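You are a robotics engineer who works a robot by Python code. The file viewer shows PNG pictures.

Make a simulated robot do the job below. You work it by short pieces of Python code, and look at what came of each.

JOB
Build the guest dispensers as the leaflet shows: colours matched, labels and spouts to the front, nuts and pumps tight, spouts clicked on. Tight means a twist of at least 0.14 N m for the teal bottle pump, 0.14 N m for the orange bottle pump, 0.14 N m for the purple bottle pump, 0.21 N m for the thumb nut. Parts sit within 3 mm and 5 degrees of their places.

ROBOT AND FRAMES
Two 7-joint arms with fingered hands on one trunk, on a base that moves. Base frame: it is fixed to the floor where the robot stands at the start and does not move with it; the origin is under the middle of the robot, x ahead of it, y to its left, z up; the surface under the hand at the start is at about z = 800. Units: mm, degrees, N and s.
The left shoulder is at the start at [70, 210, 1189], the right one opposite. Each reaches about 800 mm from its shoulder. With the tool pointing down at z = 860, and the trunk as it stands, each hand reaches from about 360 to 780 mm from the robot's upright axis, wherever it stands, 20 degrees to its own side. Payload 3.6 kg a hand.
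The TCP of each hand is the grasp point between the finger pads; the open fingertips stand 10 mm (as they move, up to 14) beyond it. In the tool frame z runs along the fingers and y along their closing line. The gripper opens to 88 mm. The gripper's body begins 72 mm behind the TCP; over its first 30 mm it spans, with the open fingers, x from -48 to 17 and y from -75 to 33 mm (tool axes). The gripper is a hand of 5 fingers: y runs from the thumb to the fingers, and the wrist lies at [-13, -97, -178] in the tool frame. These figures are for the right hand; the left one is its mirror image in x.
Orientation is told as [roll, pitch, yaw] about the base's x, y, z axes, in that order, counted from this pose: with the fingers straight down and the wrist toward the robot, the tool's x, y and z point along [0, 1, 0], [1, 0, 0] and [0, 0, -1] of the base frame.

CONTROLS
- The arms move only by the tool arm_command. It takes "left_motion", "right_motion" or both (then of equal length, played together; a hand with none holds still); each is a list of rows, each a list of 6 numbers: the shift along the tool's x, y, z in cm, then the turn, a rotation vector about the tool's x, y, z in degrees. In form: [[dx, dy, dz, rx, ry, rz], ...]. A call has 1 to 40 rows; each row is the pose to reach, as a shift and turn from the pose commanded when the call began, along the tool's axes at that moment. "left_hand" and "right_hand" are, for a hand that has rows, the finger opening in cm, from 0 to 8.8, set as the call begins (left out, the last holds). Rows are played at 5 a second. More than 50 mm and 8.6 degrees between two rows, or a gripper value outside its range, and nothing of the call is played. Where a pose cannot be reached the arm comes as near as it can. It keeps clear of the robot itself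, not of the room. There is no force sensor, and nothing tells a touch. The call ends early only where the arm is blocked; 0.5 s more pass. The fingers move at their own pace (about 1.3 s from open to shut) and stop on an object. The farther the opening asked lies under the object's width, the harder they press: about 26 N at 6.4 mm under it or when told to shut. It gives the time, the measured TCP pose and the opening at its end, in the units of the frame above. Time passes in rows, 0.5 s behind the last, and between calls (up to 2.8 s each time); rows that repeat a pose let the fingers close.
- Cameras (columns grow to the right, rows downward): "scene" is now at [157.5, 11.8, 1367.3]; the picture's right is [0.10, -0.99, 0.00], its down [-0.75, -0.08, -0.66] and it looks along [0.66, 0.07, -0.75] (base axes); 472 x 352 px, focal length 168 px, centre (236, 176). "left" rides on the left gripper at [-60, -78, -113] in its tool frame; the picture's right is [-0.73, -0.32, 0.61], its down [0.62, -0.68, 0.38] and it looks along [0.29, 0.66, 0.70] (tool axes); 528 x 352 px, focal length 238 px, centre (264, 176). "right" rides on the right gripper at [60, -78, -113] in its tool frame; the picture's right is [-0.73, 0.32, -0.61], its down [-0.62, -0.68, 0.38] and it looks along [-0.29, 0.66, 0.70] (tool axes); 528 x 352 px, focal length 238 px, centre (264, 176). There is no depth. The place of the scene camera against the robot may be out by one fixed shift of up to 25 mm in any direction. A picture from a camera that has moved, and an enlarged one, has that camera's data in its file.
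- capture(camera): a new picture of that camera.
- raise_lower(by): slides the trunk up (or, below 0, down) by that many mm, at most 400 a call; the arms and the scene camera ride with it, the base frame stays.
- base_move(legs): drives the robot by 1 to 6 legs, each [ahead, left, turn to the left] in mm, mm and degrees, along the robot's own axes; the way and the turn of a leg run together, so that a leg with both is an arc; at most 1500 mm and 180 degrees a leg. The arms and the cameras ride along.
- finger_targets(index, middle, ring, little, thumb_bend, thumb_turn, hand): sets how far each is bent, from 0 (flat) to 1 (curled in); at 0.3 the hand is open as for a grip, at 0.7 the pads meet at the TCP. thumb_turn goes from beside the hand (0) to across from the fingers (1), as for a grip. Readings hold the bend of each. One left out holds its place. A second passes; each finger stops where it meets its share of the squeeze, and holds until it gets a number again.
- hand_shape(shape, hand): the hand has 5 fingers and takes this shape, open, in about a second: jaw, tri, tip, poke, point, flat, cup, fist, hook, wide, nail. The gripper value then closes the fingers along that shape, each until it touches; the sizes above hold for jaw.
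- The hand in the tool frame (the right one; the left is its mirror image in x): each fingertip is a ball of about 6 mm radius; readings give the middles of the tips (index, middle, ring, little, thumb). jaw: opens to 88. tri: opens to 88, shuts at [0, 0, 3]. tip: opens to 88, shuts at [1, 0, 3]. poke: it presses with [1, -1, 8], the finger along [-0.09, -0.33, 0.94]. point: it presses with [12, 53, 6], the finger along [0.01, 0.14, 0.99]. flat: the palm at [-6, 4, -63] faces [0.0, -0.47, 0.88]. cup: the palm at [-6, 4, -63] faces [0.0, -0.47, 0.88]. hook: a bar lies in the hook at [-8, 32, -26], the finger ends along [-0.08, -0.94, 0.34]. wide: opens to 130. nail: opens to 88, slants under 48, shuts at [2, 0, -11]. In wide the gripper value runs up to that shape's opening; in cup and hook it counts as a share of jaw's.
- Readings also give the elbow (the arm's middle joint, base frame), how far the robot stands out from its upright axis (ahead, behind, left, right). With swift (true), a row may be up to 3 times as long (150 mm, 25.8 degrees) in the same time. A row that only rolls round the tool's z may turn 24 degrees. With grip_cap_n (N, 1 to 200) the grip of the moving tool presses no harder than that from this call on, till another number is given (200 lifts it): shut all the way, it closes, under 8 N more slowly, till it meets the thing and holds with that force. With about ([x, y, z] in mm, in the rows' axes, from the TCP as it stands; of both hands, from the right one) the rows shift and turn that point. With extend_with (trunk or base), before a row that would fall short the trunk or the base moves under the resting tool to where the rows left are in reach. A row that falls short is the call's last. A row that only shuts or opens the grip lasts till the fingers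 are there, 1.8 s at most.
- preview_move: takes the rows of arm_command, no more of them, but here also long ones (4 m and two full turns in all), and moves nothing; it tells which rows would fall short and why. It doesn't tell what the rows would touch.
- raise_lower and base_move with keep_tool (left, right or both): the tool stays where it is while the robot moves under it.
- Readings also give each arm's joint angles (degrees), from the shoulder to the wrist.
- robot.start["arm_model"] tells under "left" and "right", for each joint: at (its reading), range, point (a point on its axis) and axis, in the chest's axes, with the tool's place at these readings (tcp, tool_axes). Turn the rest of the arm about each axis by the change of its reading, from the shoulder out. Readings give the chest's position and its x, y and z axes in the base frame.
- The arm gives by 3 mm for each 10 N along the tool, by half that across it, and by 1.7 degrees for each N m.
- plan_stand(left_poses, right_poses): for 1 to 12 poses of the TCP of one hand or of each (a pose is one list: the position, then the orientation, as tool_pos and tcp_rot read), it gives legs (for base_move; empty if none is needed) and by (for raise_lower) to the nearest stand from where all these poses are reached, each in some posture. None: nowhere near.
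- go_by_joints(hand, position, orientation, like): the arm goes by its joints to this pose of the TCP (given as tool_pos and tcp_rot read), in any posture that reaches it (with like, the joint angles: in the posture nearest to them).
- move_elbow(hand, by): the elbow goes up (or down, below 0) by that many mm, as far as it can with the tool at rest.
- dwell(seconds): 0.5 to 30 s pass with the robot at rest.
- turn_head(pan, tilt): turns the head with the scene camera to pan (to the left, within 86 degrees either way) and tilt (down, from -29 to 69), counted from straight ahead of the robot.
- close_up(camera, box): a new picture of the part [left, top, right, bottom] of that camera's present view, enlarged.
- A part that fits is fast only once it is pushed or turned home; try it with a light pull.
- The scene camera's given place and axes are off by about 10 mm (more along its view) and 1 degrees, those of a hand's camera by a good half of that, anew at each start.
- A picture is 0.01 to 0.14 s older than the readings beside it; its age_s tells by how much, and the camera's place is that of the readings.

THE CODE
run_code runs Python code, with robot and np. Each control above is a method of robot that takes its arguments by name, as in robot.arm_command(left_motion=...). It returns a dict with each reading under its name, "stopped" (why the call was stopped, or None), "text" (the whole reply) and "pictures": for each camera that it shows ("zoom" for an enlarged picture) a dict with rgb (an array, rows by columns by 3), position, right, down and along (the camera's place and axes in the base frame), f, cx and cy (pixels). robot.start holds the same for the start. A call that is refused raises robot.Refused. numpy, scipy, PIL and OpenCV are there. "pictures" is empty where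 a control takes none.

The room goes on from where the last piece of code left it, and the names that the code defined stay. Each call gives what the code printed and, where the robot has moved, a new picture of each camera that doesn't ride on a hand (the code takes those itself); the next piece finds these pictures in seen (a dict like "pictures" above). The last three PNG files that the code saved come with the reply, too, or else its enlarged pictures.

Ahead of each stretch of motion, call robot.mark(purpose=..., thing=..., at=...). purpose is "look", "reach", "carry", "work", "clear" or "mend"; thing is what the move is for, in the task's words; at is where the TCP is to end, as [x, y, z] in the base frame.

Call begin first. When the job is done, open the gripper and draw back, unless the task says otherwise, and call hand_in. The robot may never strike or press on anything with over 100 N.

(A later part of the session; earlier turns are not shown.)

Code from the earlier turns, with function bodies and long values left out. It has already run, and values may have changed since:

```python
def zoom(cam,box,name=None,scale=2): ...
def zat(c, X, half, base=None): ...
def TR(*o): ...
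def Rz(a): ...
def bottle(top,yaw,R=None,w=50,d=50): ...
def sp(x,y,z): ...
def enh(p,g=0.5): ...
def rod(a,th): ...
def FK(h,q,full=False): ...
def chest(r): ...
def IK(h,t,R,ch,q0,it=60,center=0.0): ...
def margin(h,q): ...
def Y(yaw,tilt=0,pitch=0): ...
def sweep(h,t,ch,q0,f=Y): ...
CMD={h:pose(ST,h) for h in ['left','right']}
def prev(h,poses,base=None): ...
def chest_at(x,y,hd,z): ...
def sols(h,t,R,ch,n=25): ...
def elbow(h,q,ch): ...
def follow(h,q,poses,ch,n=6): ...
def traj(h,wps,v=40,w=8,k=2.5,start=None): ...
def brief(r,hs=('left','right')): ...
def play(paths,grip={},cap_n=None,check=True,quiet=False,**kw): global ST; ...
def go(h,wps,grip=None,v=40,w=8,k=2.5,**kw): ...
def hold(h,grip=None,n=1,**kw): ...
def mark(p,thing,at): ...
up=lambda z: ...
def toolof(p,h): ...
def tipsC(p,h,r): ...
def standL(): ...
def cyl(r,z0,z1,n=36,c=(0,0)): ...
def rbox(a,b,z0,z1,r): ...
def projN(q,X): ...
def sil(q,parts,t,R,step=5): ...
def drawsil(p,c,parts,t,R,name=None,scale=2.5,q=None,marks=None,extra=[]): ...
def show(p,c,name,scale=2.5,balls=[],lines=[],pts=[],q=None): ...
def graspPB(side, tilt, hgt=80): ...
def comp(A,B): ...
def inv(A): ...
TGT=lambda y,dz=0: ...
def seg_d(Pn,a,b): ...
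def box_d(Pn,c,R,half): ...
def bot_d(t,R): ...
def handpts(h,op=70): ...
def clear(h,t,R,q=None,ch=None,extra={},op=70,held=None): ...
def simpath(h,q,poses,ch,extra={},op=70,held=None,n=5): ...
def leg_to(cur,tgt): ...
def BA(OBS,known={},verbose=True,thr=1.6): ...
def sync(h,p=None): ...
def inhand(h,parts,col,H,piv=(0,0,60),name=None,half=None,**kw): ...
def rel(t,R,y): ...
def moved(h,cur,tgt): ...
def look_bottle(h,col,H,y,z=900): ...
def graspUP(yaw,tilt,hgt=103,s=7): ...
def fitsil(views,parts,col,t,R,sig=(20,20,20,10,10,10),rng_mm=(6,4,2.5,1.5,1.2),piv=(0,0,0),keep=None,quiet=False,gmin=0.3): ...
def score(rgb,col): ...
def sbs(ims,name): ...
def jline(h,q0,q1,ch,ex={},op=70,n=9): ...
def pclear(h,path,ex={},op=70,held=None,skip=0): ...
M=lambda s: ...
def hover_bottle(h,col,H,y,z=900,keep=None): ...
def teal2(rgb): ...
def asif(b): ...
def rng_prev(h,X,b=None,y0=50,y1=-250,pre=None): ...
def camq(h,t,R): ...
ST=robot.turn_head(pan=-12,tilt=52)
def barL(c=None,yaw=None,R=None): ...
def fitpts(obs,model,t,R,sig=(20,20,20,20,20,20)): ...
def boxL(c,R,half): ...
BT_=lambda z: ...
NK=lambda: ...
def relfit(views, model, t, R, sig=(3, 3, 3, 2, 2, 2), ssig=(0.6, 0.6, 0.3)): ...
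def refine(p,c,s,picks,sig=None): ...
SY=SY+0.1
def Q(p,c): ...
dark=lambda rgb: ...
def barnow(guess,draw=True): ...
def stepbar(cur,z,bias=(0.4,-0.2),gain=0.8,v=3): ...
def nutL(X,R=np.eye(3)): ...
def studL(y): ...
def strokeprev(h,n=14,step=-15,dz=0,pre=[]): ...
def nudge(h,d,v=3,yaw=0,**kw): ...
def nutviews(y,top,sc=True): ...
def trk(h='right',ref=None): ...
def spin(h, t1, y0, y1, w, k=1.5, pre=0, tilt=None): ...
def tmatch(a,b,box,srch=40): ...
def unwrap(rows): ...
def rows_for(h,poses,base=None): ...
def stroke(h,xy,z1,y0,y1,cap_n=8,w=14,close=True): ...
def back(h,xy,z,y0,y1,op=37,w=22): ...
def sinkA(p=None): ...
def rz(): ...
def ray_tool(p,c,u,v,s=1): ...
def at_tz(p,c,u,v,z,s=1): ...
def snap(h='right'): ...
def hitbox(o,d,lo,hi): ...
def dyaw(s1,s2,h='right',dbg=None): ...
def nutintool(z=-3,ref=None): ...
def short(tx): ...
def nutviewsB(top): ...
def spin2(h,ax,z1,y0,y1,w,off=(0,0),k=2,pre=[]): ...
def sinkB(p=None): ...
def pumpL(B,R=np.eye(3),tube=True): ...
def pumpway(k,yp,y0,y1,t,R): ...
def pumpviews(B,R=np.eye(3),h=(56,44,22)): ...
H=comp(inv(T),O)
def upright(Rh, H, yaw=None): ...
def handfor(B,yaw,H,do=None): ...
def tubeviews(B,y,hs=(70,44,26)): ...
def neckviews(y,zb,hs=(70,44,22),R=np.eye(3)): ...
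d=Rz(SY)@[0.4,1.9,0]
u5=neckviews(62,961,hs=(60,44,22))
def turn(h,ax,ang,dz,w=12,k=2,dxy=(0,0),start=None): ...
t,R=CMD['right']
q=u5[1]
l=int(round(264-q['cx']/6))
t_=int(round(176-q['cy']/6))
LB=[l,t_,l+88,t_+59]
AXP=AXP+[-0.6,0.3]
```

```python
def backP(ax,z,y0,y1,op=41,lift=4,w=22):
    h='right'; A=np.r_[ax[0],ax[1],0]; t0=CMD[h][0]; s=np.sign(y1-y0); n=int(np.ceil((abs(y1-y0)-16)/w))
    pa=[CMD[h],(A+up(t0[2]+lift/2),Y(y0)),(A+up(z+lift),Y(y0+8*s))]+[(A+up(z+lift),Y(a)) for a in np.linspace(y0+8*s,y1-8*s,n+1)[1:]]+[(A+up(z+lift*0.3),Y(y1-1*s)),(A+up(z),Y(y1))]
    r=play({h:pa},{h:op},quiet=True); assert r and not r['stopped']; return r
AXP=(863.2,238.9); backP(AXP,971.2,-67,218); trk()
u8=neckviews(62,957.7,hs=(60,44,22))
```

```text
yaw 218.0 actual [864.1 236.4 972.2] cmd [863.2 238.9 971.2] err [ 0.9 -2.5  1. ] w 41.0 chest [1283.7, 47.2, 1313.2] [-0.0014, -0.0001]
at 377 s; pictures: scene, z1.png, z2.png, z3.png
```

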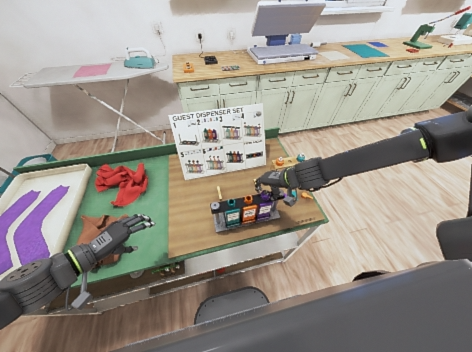

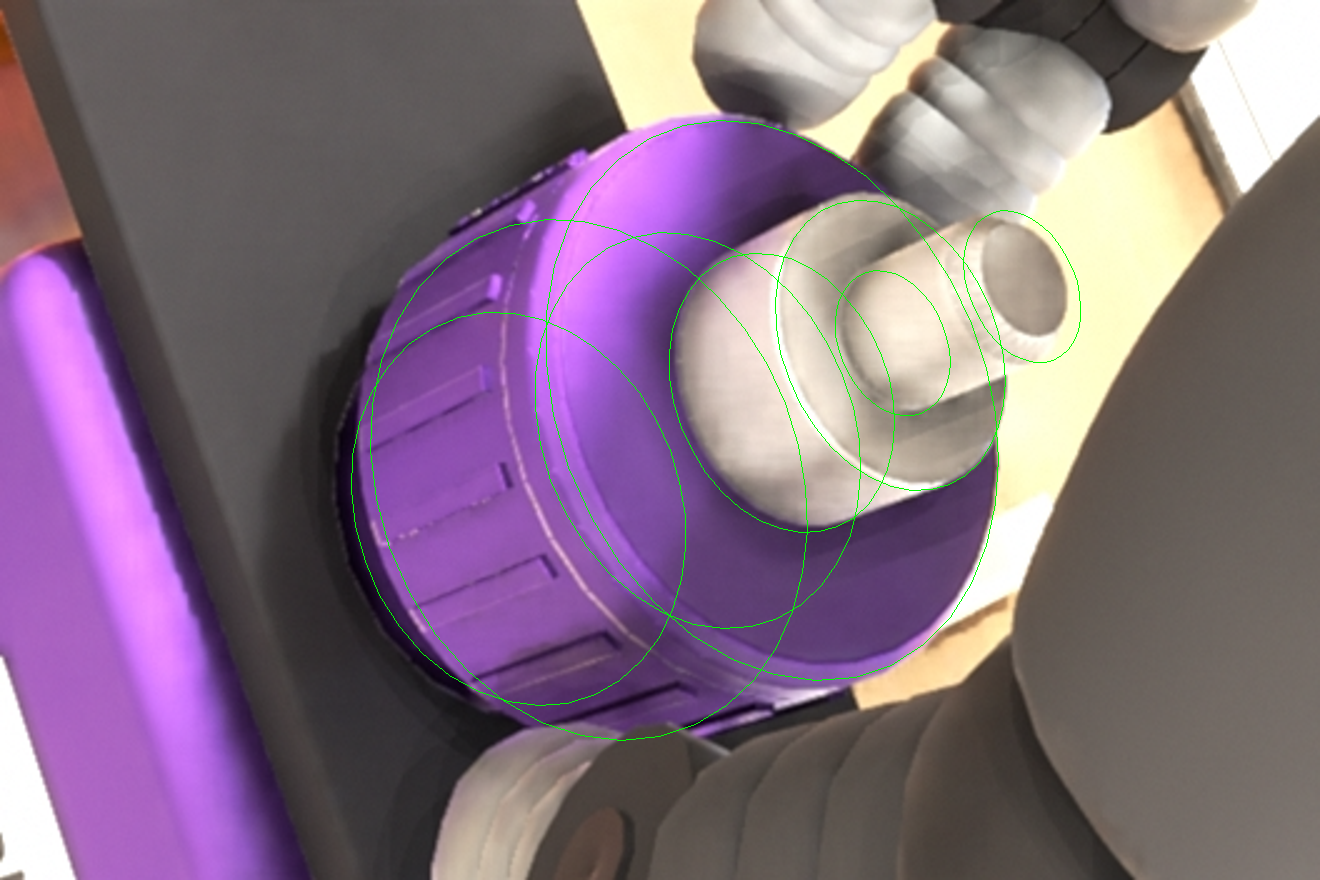

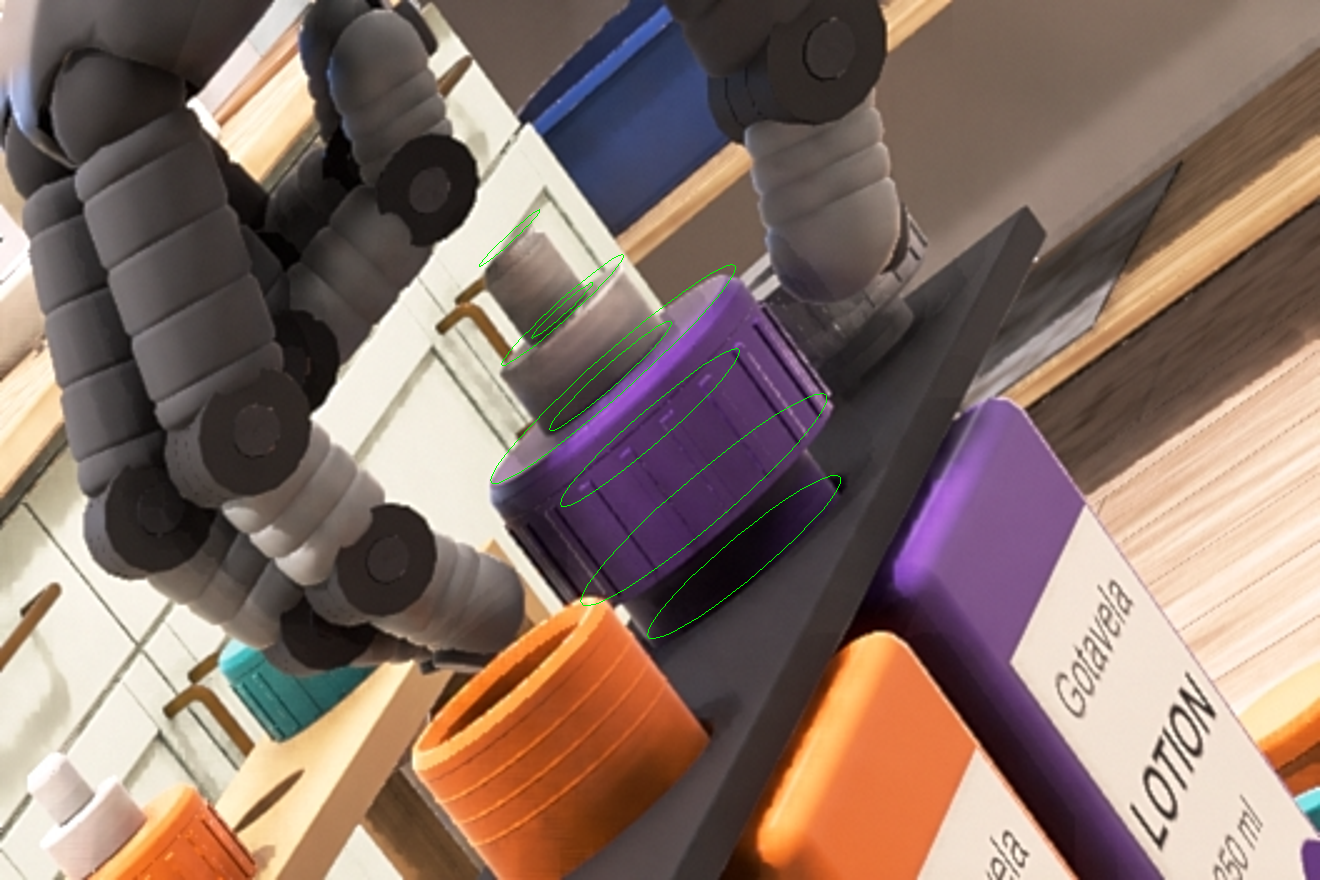

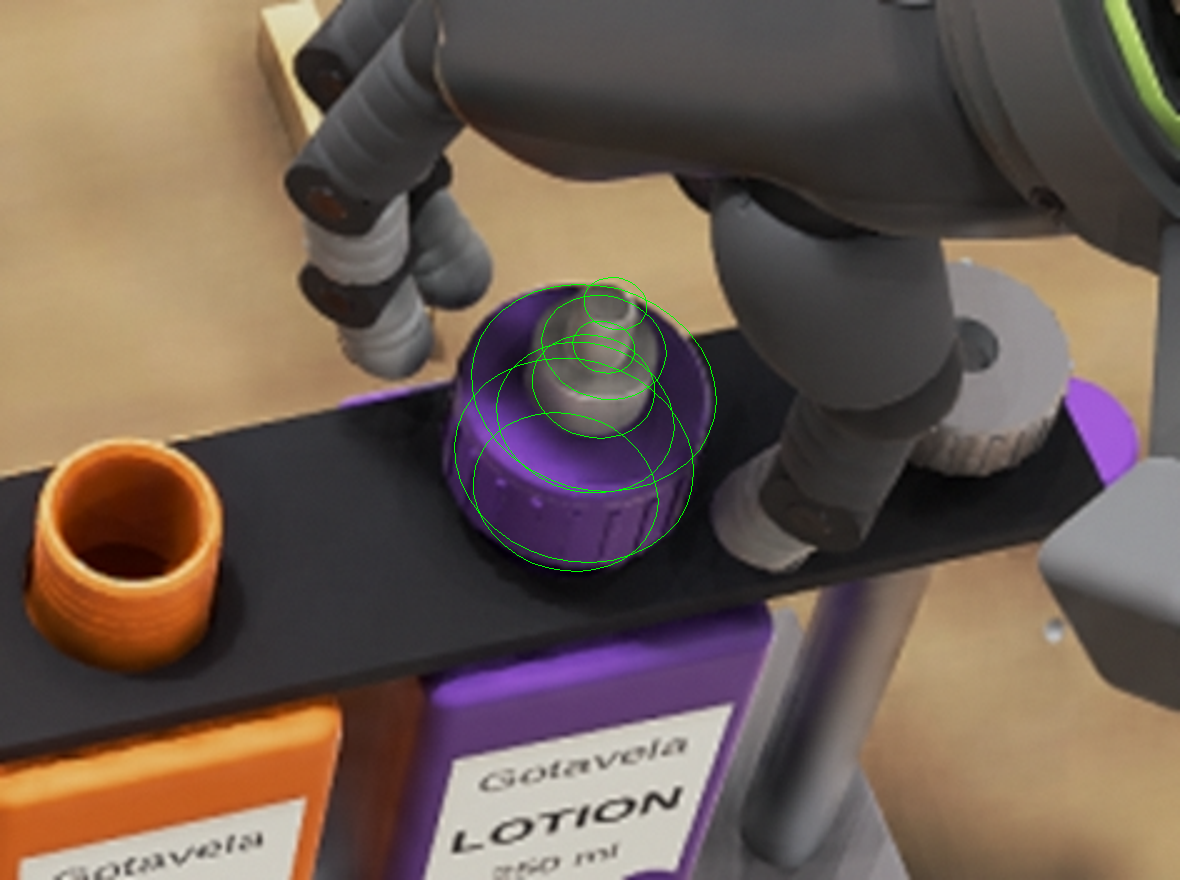

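```python
def boxof(q): l=int(round(264-q['cx']/6)); t_=int(round(176-q['cy']/6)); return [l,t_,l+88,t_+59]
SK=dict(ref=u8[1],box=boxof(u8[1]),tp=(540,340,700,440),tr=(940,220,1060,480),ppm=9.2)
def sinkP(p=None):
    p=p or zoom('left',SK['box']); d,s=tmatch(SK['ref'],p,SK['tp'],srch=26); d0,s0=tmatch(SK['ref'],p,SK['tr'],srch=16); e=d-d0
    k=e@[.61,.79]/SK['ppm']; print('sunk %.2f mm, side %.2f'%(k,e@[.79,-.61]/SK['ppm']),'ref',d0.round(1),'scores %.2f %.2f'%(s,s0)); return k,p
hold('right',0,1,cap_n=8,quiet=True); m0=rz()
stroke('right',AXP,968.8,218,-70,close=False); m1=rz(); print(ST['right_fingertips'],ST['right_gripper_width'])
backP(AXP,968.8,-70,218); trk(); k,p=sinkP(); show(p,'left','z2.png'); sbs([show(m0,'right','t.png',1.5),show(m1,'right','t.png',1.5)],'z1.png')
```

```text
[[8.0, 19.3, 4.0], [-7.1, 18.6, 3.3], [-21.1, -3.5, -54.8], [-31.2, -5.9, -59.2], [0.2, -19.0, 2.6]] 24.4
yaw 218.2 actual [863.9 237.1 971.1] cmd [863.2 238.9 968.8] err [ 0.7 -1.8  2.3] w 40.5 chest [1283.2, 48.4, 1310.2] [-0.0015, -0.0002]
sunk 2.46 mm, side -0.00 ref [-0.2 -6.9] scores 0.97 0.98
at 390 s; pictures: scene, z2.png, z1.png
```

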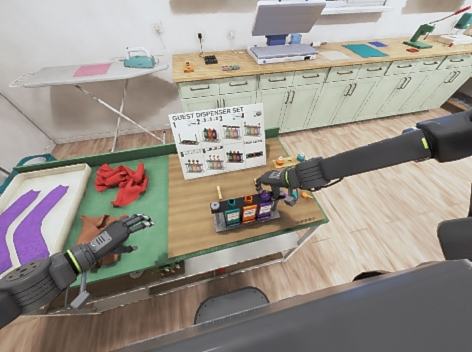

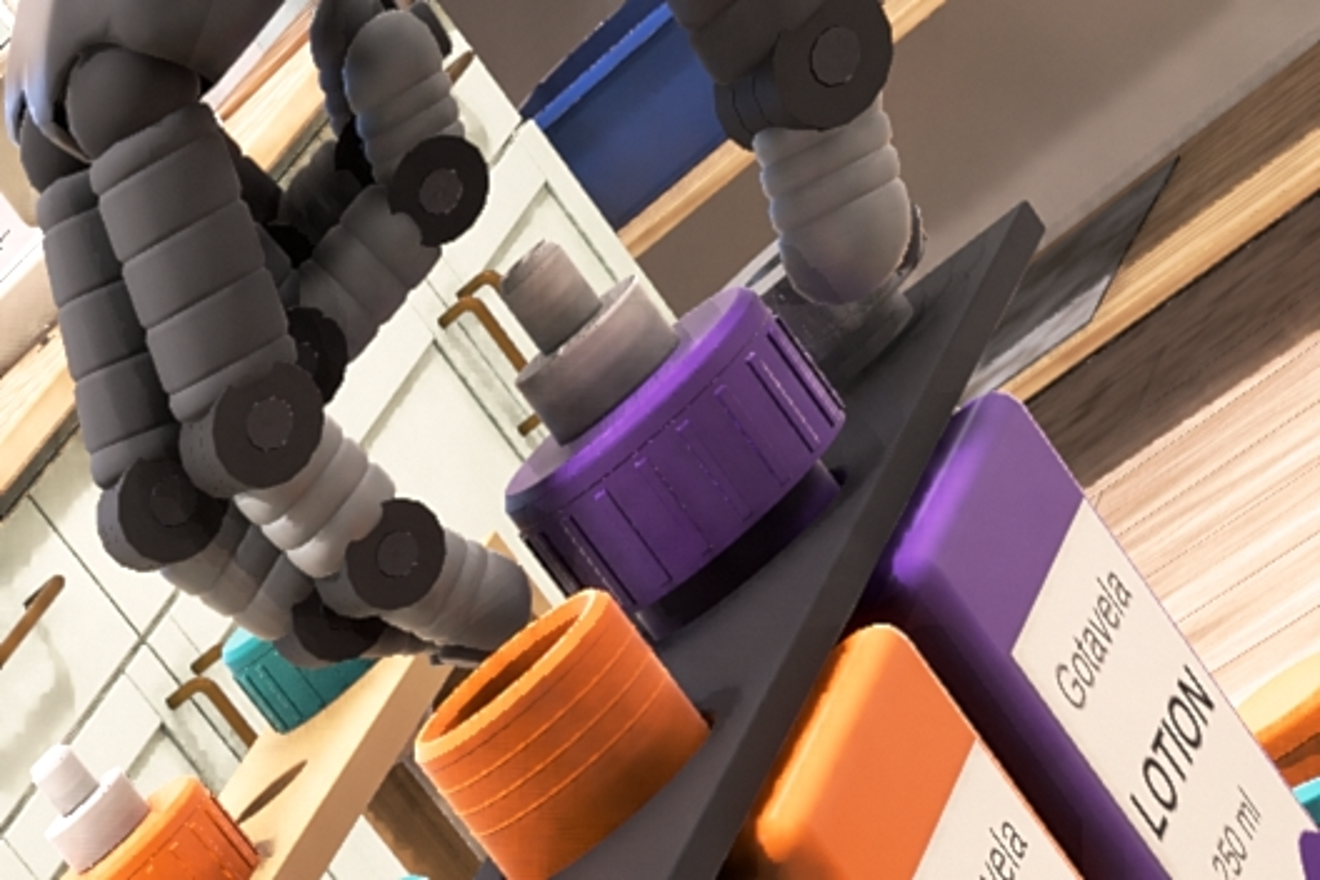

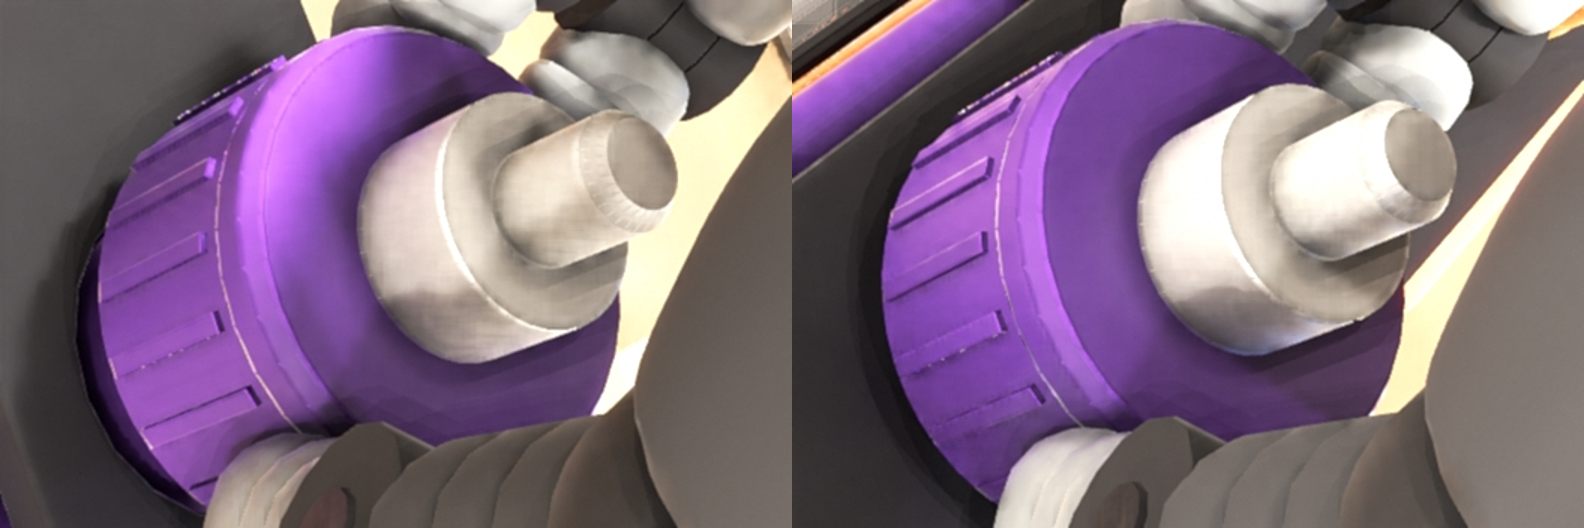

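```python
hold('right',0,1,cap_n=8,quiet=True); m0=rz()
stroke('right',AXP,967.2,218,47,close=False); m1=rz(); print(ST['right_fingertips'],ST['right_gripper_width']); trk()
k,p=sinkP(); show(p,'left','z2.png'); sbs([show(m0,'right','t.png',1.5),show(m1,'right','t.png',1.5)],'z1.png')
```

```text
[[7.1, 17.8, 4.3], [-6.6, 16.8, 3.2], [-21.1, -2.4, -55.1], [-31.0, -5.0, -58.6], [-0.5, -20.1, 2.9]] 23.4
yaw 47.1 actual [866.8 234.8 968.8] cmd [863.2 238.9 967.2] err [ 3.6 -4.1  1.6] w 23.4 chest [1281.8, 45.8, 1314.4] [-0.002, -0.0013]
sunk 2.63 mm, side 0.48 ref [ 1.2 -4.3] scores 0.60 0.94
at 394 s; pictures: scene, z2.png, z1.png
```

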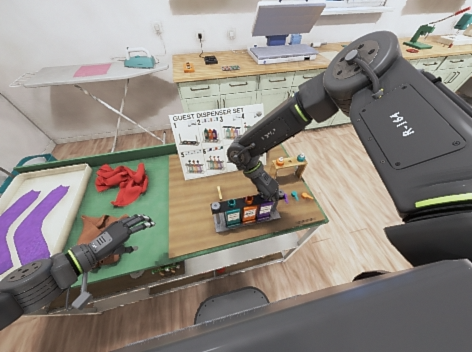

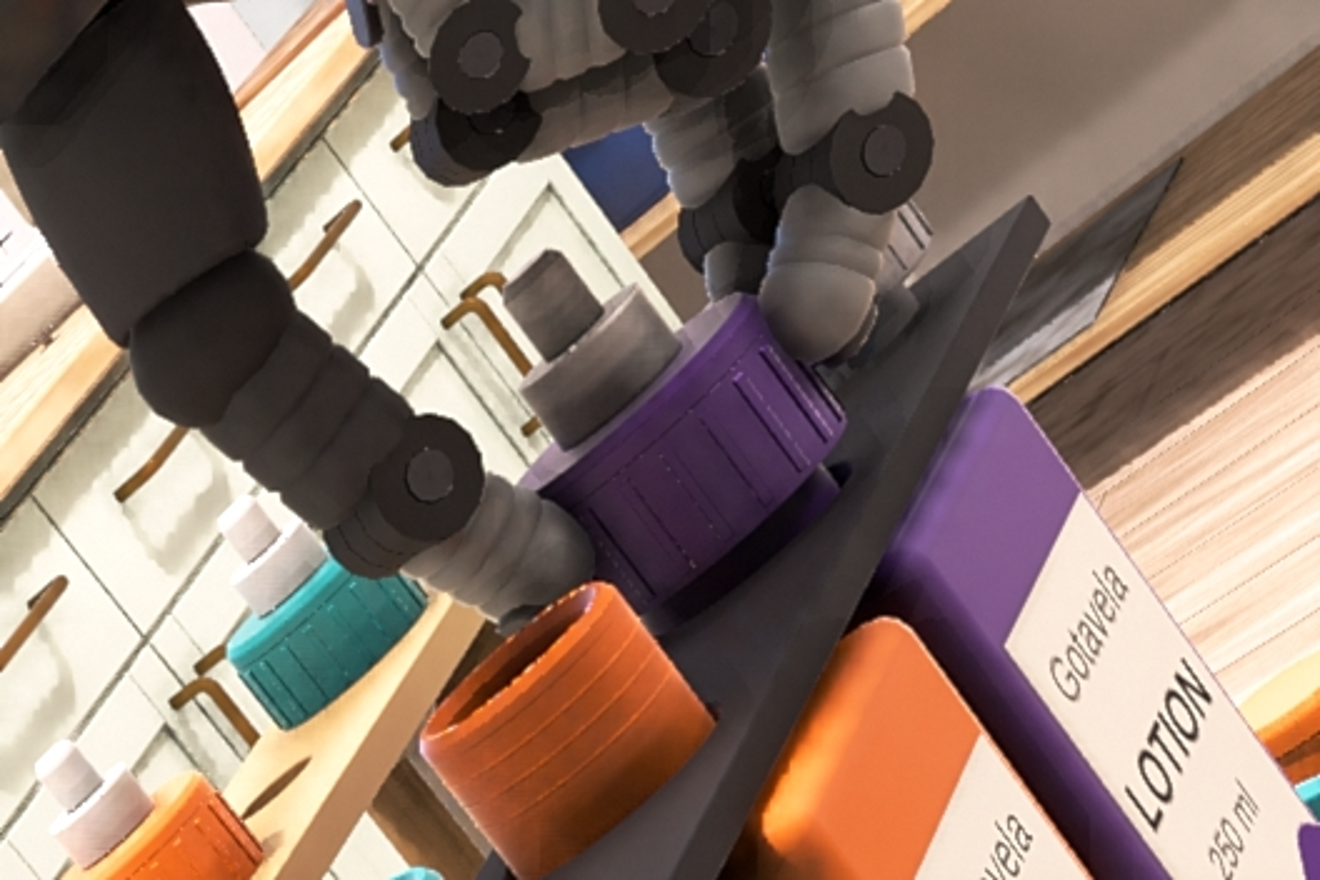

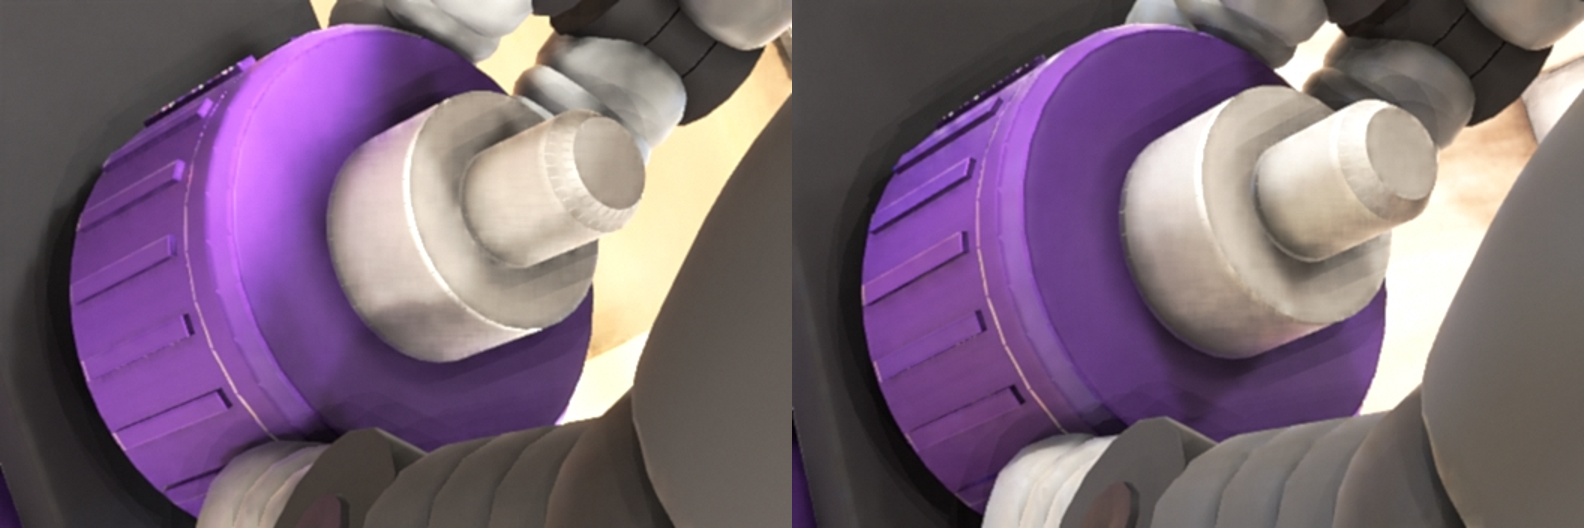

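```python
EY=[-90,-45,0,45,90,140,180,240]; EX=np.array([[0.5,1.0],[0,1.1],[-1.0,1.2],[-1.8,1.3],[-0.8,0.8],[0,0.6],[0,0.4],[0,0]])
def ecomp(y): return np.array([np.interp(y,EY,EX[:,0]),np.interp(y,EY,EX[:,1]),0])
def strokeP(ax,z1,y0,y1,w=14,k=2):
    z0=CMD['right'][0][2]; n=max(1,int(np.ceil(abs(y1-y0)/25)))
    wps=[(np.r_[ax[0],ax[1],z0+(z1-z0)*i/n]+ecomp(y0+(y1-y0)*i/n),Y(y0+(y1-y0)*i/n)) for i in range(1,n+1)]
    r=play({'right':traj('right',wps,40,w,k)},quiet=True); assert r and not r['stopped']; print('tips',ST['right_fingertips'][0],ST['right_fingertips'][1],ST['right_fingertips'][4],ST['right_gripper_width']); return r
strokeP(AXP,966.3,47,-52,w=11); m2=rz(); trk()
k,p=sinkP(); show(p,'left','z2.png'); sbs([show(m1,'right','t.png',1.5),show(m2,'right','t.png',1.5)],'z1.png')
```

```text
tips [5.2, 9.9, 0.9] [-6.6, 16.8, 3.2] [4.5, -13.0, 0.8] 20.4
yaw 308.0 actual [866.8 240.6 969.5] cmd [863.3 240.  966.3] err [3.5 0.6 3.2] w 20.4 chest [1284.6, 47.5, 1312.8] [-0.0008, 0.0003]
sunk 0.58 mm, side -1.23 ref [-38.9  19.1] scores 0.22 0.59
at 397 s; pictures: scene, z2.png, z1.png
```

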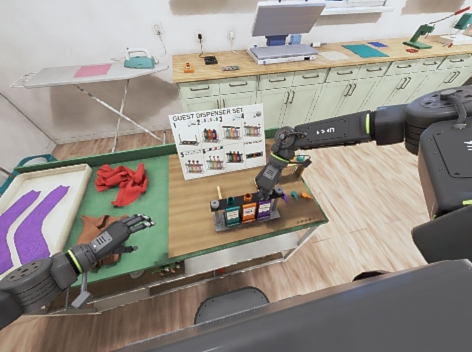

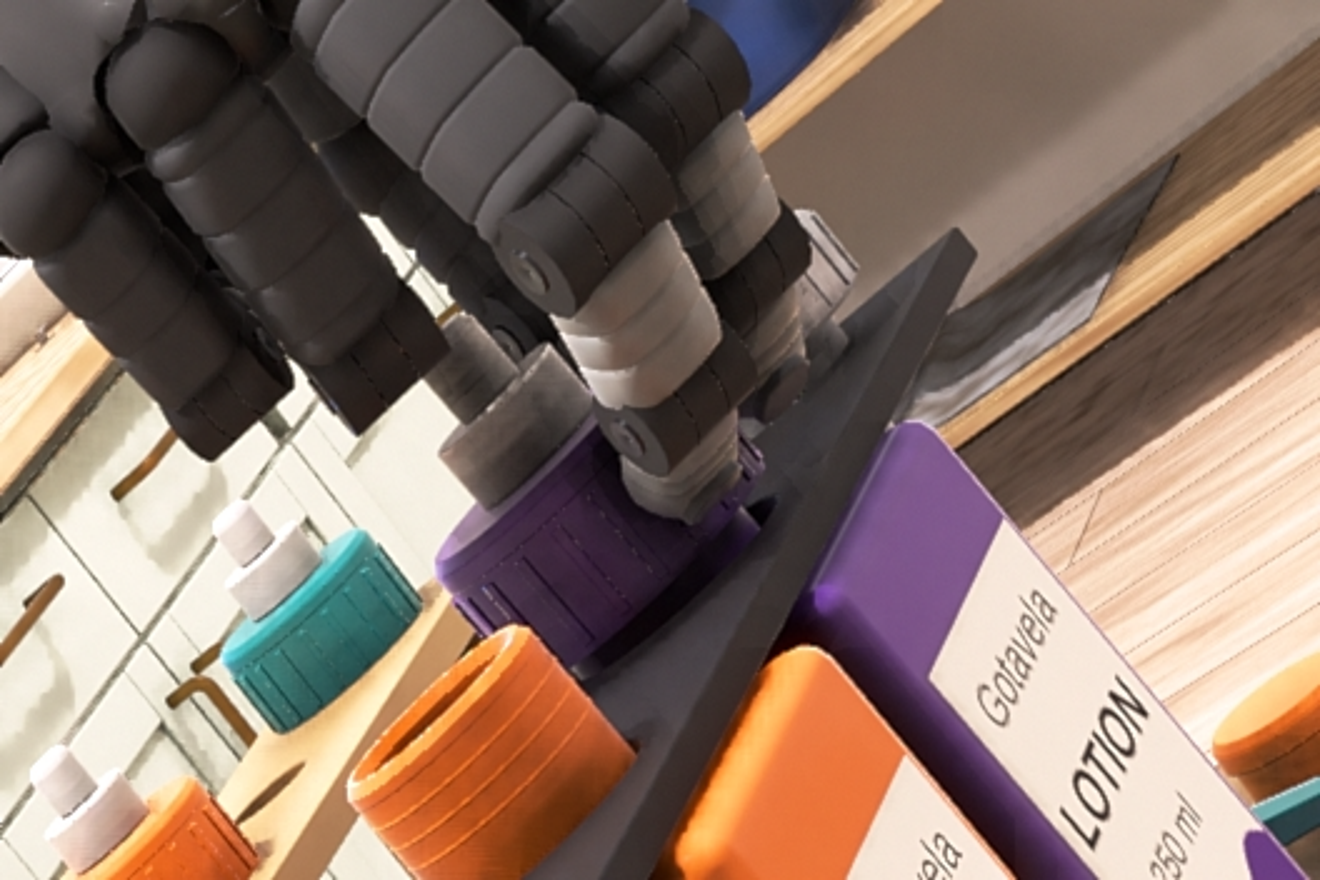

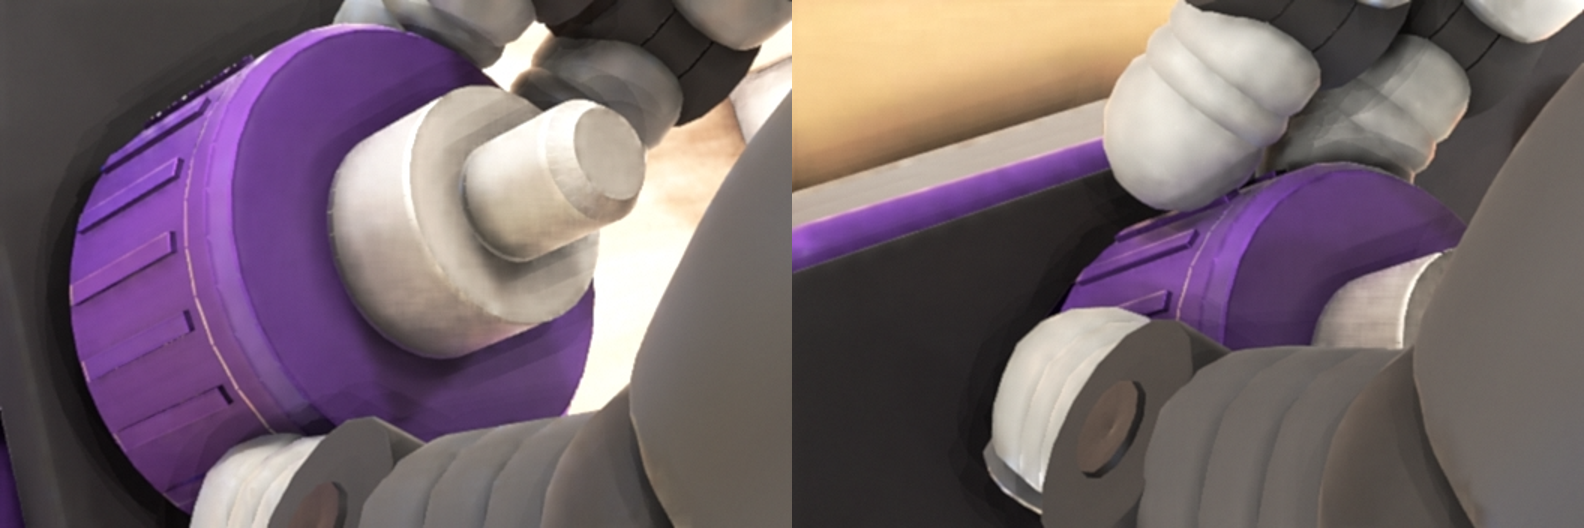

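```python
t,R=CMD['right']; mark('mend','stand',t+[13,0,0])
r=go('right',[(t+[13,0,0],R)],v=2.5,k=1.5); trk(); print(ST['right_fingertips'])
p=zoom('left',SK['box']); print(tmatch(SK['ref'],p,(860,420,1100,860),srch=30)); show(p,'left','z2.png')
L=standL()+barL(sp(0,0,949.3),SY)+NK(); s_=zat('scene',sp(0,0,890),52); show(s_,'scene','z3.png',lines=L)
```

```text
t=398.9 stopped=None
 right: [877.8 240.7 968.2] rpy [0.3, 0.3, -51.9] err [1.5 0.7 1.9] [0.42, -0.05, 0.1] w=18.2 q=[93, 49, -125, 97, -49, 58, 76]
 right joints allow a turn about the tool's z of: [50.0, -280.0]
yaw 308.1 actual [878.2 240.1 968.6] cmd [876.3 240.  966.3] err [1.9 0.2 2.3] w 18.2 chest [1281.8, 48.0, 1312.4] [-0.002, 0.0003]
[[5.1, 8.6, 2.3], [-7.9, 14.7, 3.0], [-21.1, -2.4, -55.1], [-31.0, -5.0, -58.6], [3.2, -12.5, 1.9]]
(array([ -2.4, -10.3]), 0.918948233127594)
at 399 s; pictures: scene, z2.png, z3.png
```

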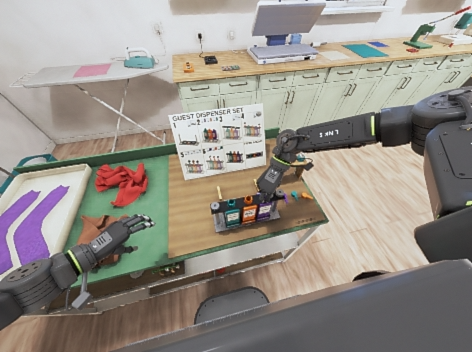

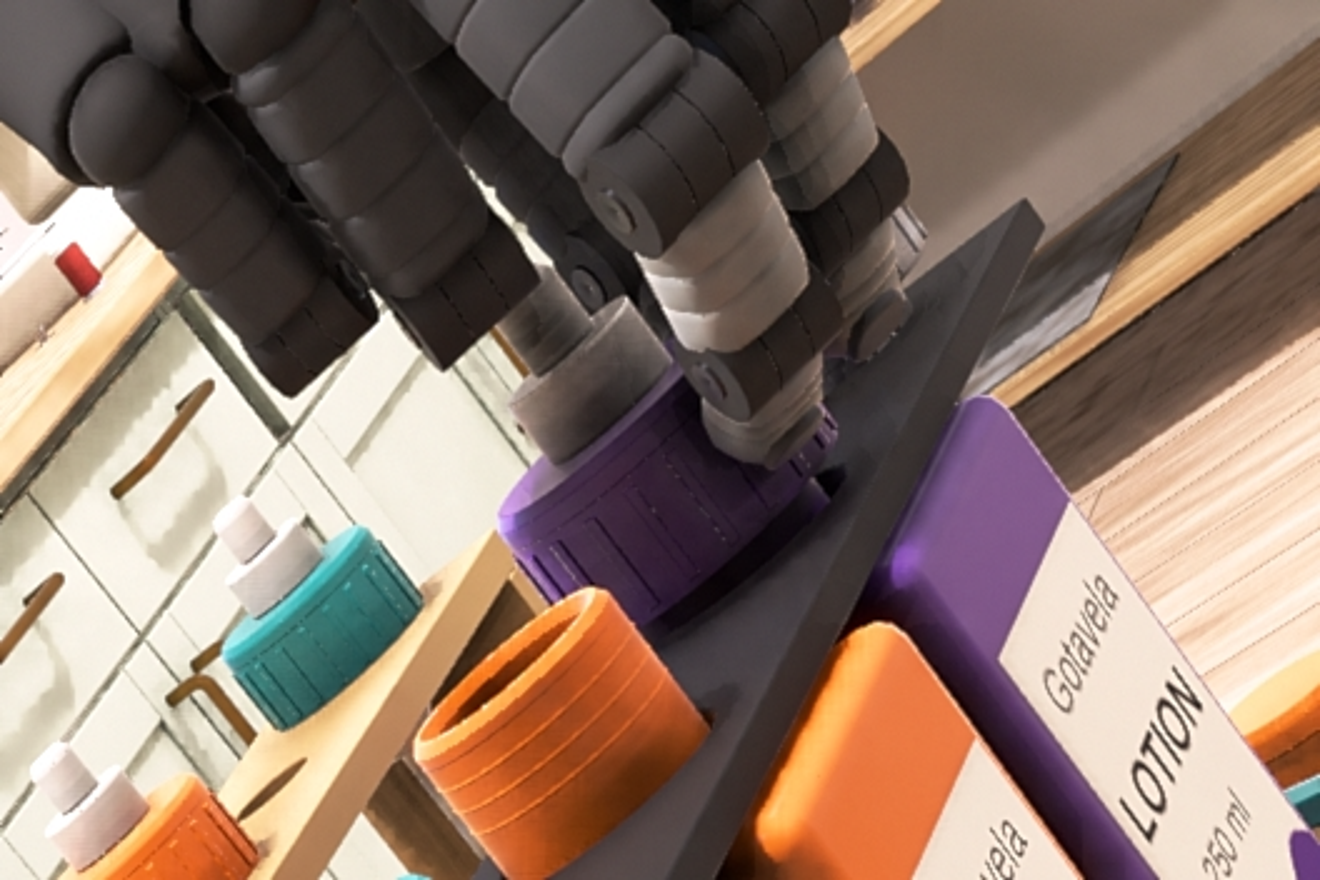

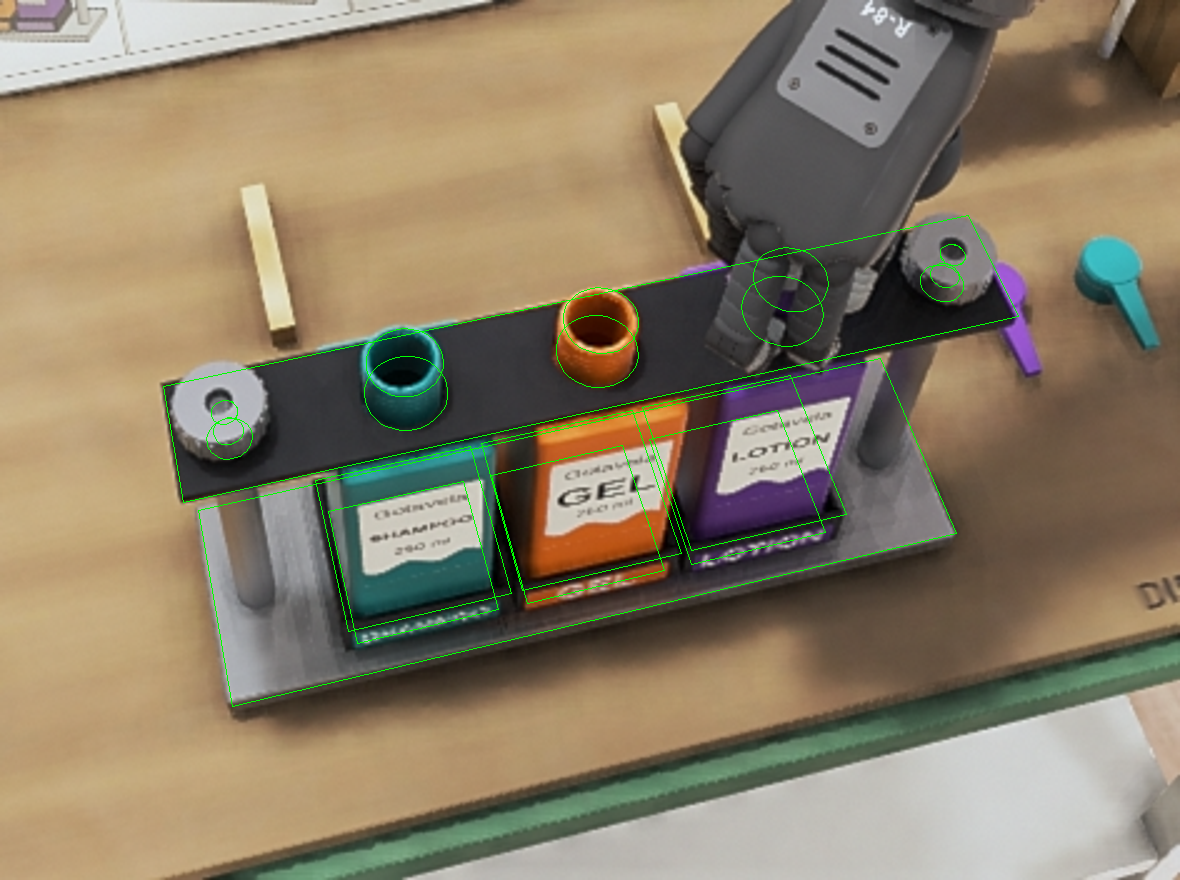

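```python
t,R=CMD['right']; mark('reach','purple bottle pump',sp(0,62,968))
A=np.r_[AXP,0]
pa=[(t,R),(t+[-2,0,1],R),(t+[-7,0,5],Y(-48)),(A+up(973),Y(-40))]+[(A+up(973),Y(a)) for a in np.linspace(-40,196,12)[1:]]+[(A+up(968.5),Y(203)),(A+up(966.3),Y(204))]
r=play({'right':pa},{'right':44}); trk(); k,p=sinkP(); show(p,'left','z2.png'); n=rz(); show(n,'right','z1.png')
```

```text
t=404.0 stopped=None
 right: [865.  238.5 967.8] rpy [-0.1, 0.3, -156.0] err [ 1.8 -0.4  1.5] [0.21, -0.23, 0.0] w=44.2 q=[102, 57, -142, 128, -161, 40, -94]
 right joints allow a turn about the tool's z of: [310.0, -20.0]
yaw 204.0 actual [864.6 238.1 968.2] cmd [863.2 238.9 966.3] err [ 1.4 -0.8  1.9] w 44.2 chest [1284.3, 48.4, 1312.6] [-0.0016, -0.0002]
sunk 3.29 mm, side 5.22 ref [-6.8 -2.3] scores 0.70 0.94
at 404 s; pictures: scene, z2.png, z1.png
```

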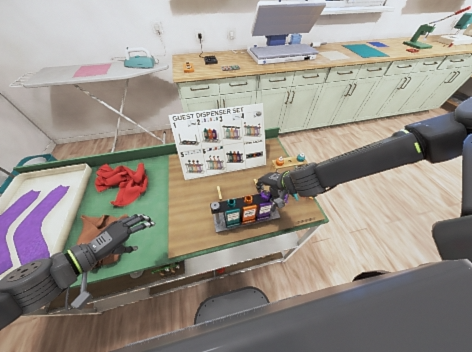

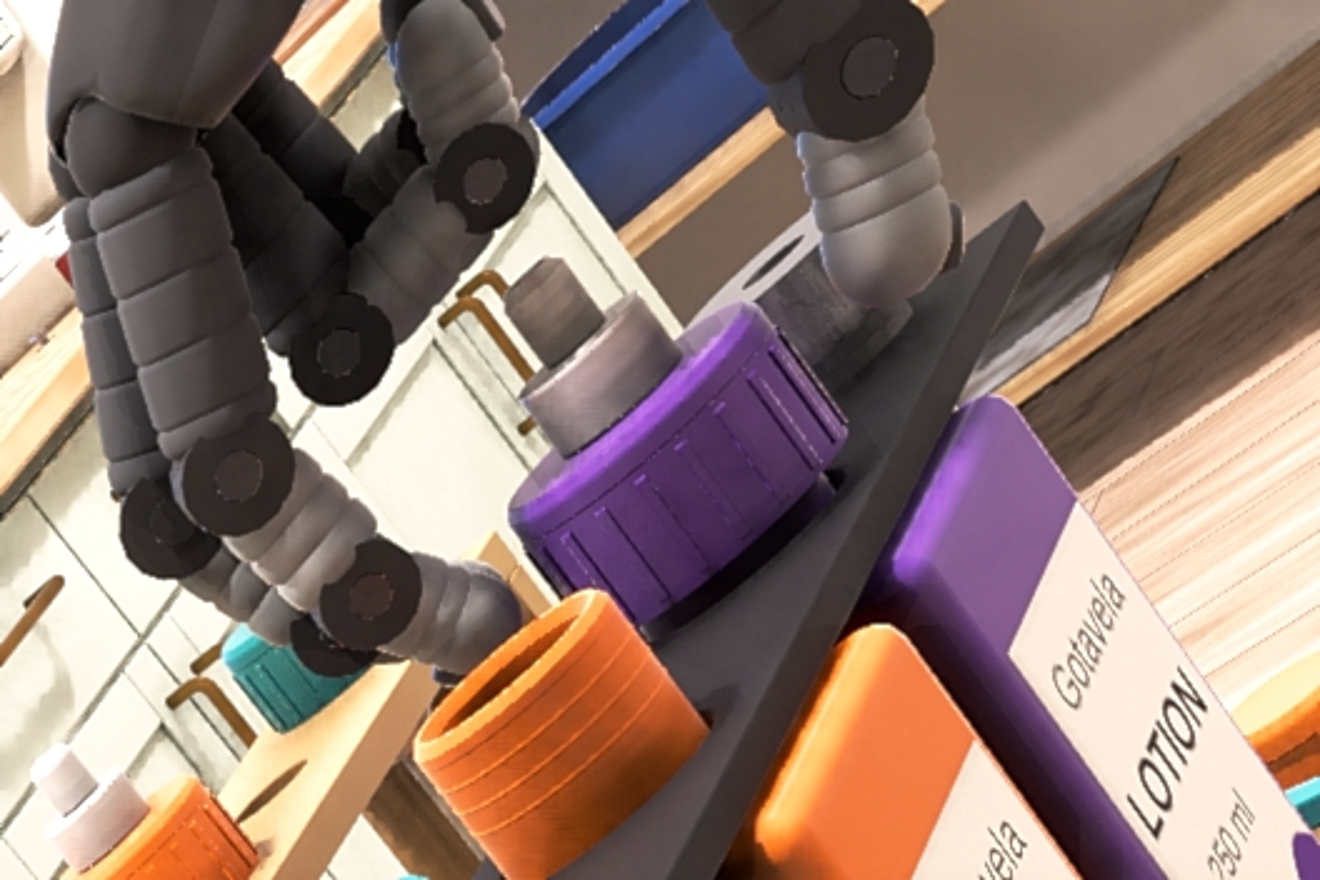

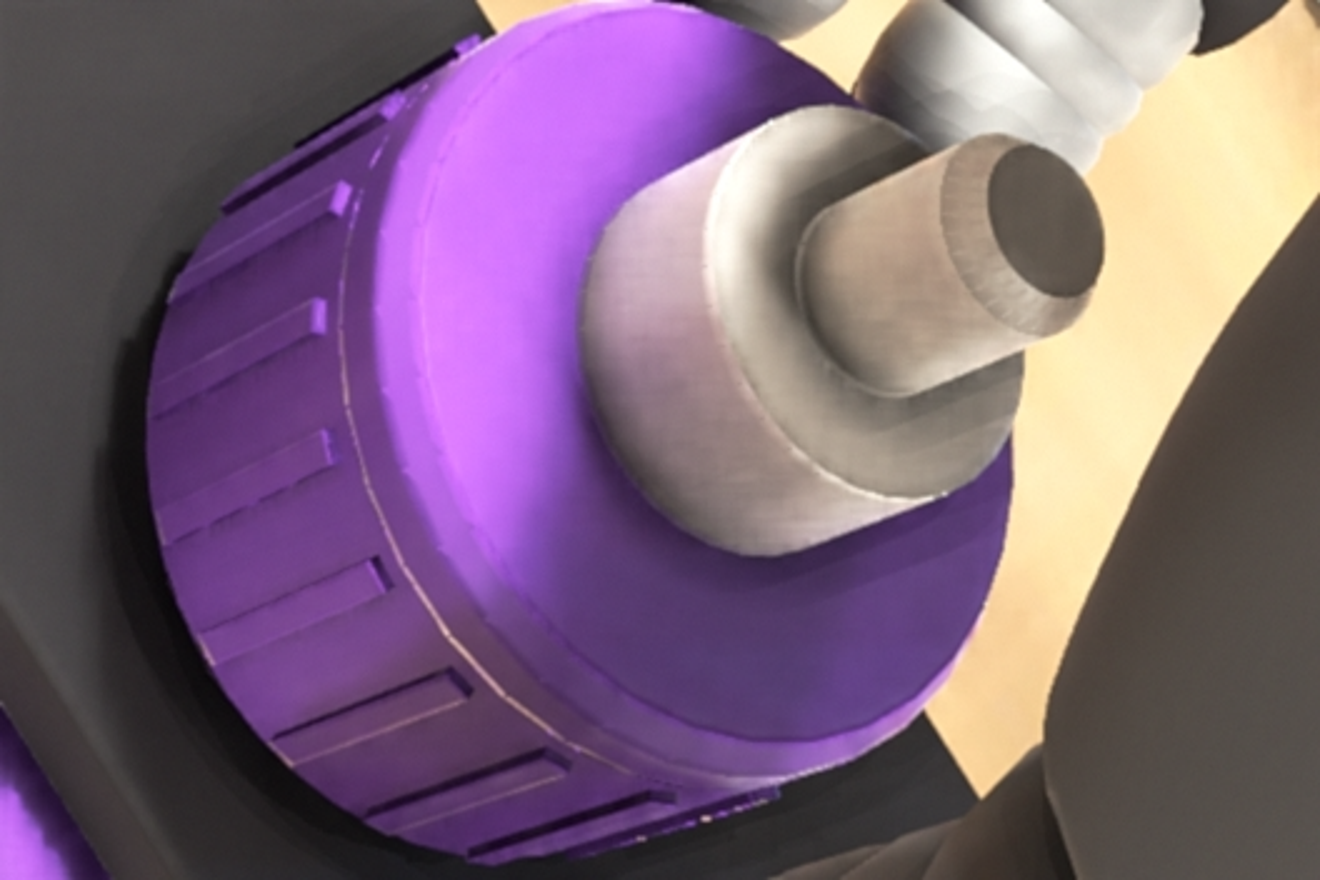

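```python
for z in (-12,-13,-14): print(at_tz(n,'right',868,302,z,2.5), at_tz(n,'right',1040,221,z-10.2,2.5),'| gripped ref',at_tz(m0,'right',842,358,z,2.5))
def pumpintool(z=-12.7,n=None):
    n=n or rz(); d,s=tmatch(NP,n,(690,90,1110,510),srch=50); X=at_tz(n,'right',868+d[0],302+d[1],z,2.5); print('pump in tool',X.round(2).tolist(),'%.2f'%s); return X,n
NP=n; SK['tp']=(480,215,680,430); k,p=sinkP()
```

```text
[  1.2   1.9 -12. ] [  1.2   1.9 -22.2] | gripped ref [  1.3  -1.1 -12. ]
[  1.7   1.1 -13. ] [  1.8   1.  -23.2] | gripped ref [  1.9  -1.9 -13. ]
[  2.3   0.2 -14. ] [  2.4   0.1 -24.2] | gripped ref [  2.4  -2.7 -14. ]
sunk 3.88 mm, side 0.72 ref [-6.8 -2.3] scores 0.74 0.94
at 404 s; pictures: 1085_zoom.png
```

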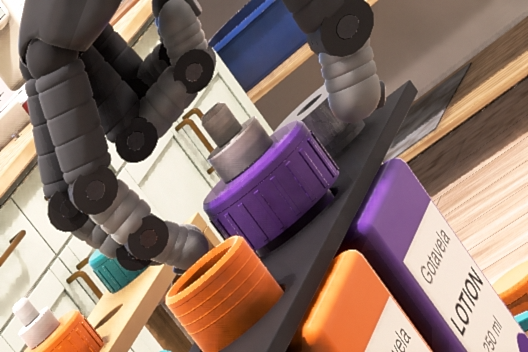

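```python
mark('work','purple bottle pump',sp(0,62,968))
t,R=CMD['right']; t=t+R@[1.7,1.5,0]
r=play({'right':[(t,R)]},quiet=True); X,_=pumpintool(); l0=zoom('left',SK['box'])
hold('right',0,1,cap_n=18,quiet=True); print(ST['right_fingertips'],ST['right_gripper_width']); X,m0=pumpintool()
r=go('right',[(t,Y(184))],w=4,k=1); print(ST['right_fingertips']); X,m1=pumpintool(); l1=zoom('left',SK['box'])
sbs([show(m0,'right','t.png',1.5),show(m1,'right','t.png',1.5)],'z1.png'); sbs([show(l0,'left','t.png',1.5),show(l1,'left','t.png',1.5)],'z2.png')
```

```text
pump in tool [-0.12, -1.1, -12.7] 0.86
[[7.7, 18.8, 3.1], [-7.9, 18.1, 3.4], [-20.4, -5.9, -49.0], [-30.1, -7.3, -53.7], [0.5, -18.8, 2.0]] 27.0
pump in tool [-0.15, 0.8, -12.7] 0.84
t=407.9 stopped=None
 right: [864.3 235.4 968.2] rpy [-0.2, 0.1, -175.5] err [ 1.8 -1.3  1.9] [0.21, -0.08, 0.5] w=21.4 q=[86, 59, -123, 131, -159, 62, -85]
 right joints allow a turn about the tool's z of: [290.0, -50.0]
[[9.0, 15.6, 2.0], [-7.9, 18.1, 3.4], [-20.9, -3.3, -55.2], [-31.5, -5.2, -59.0], [-6.0, -18.9, 2.2]]
pump in tool [-2.14, 0.04, -12.7] 0.60
at 408 s; pictures: scene, z1.png, z2.png
```

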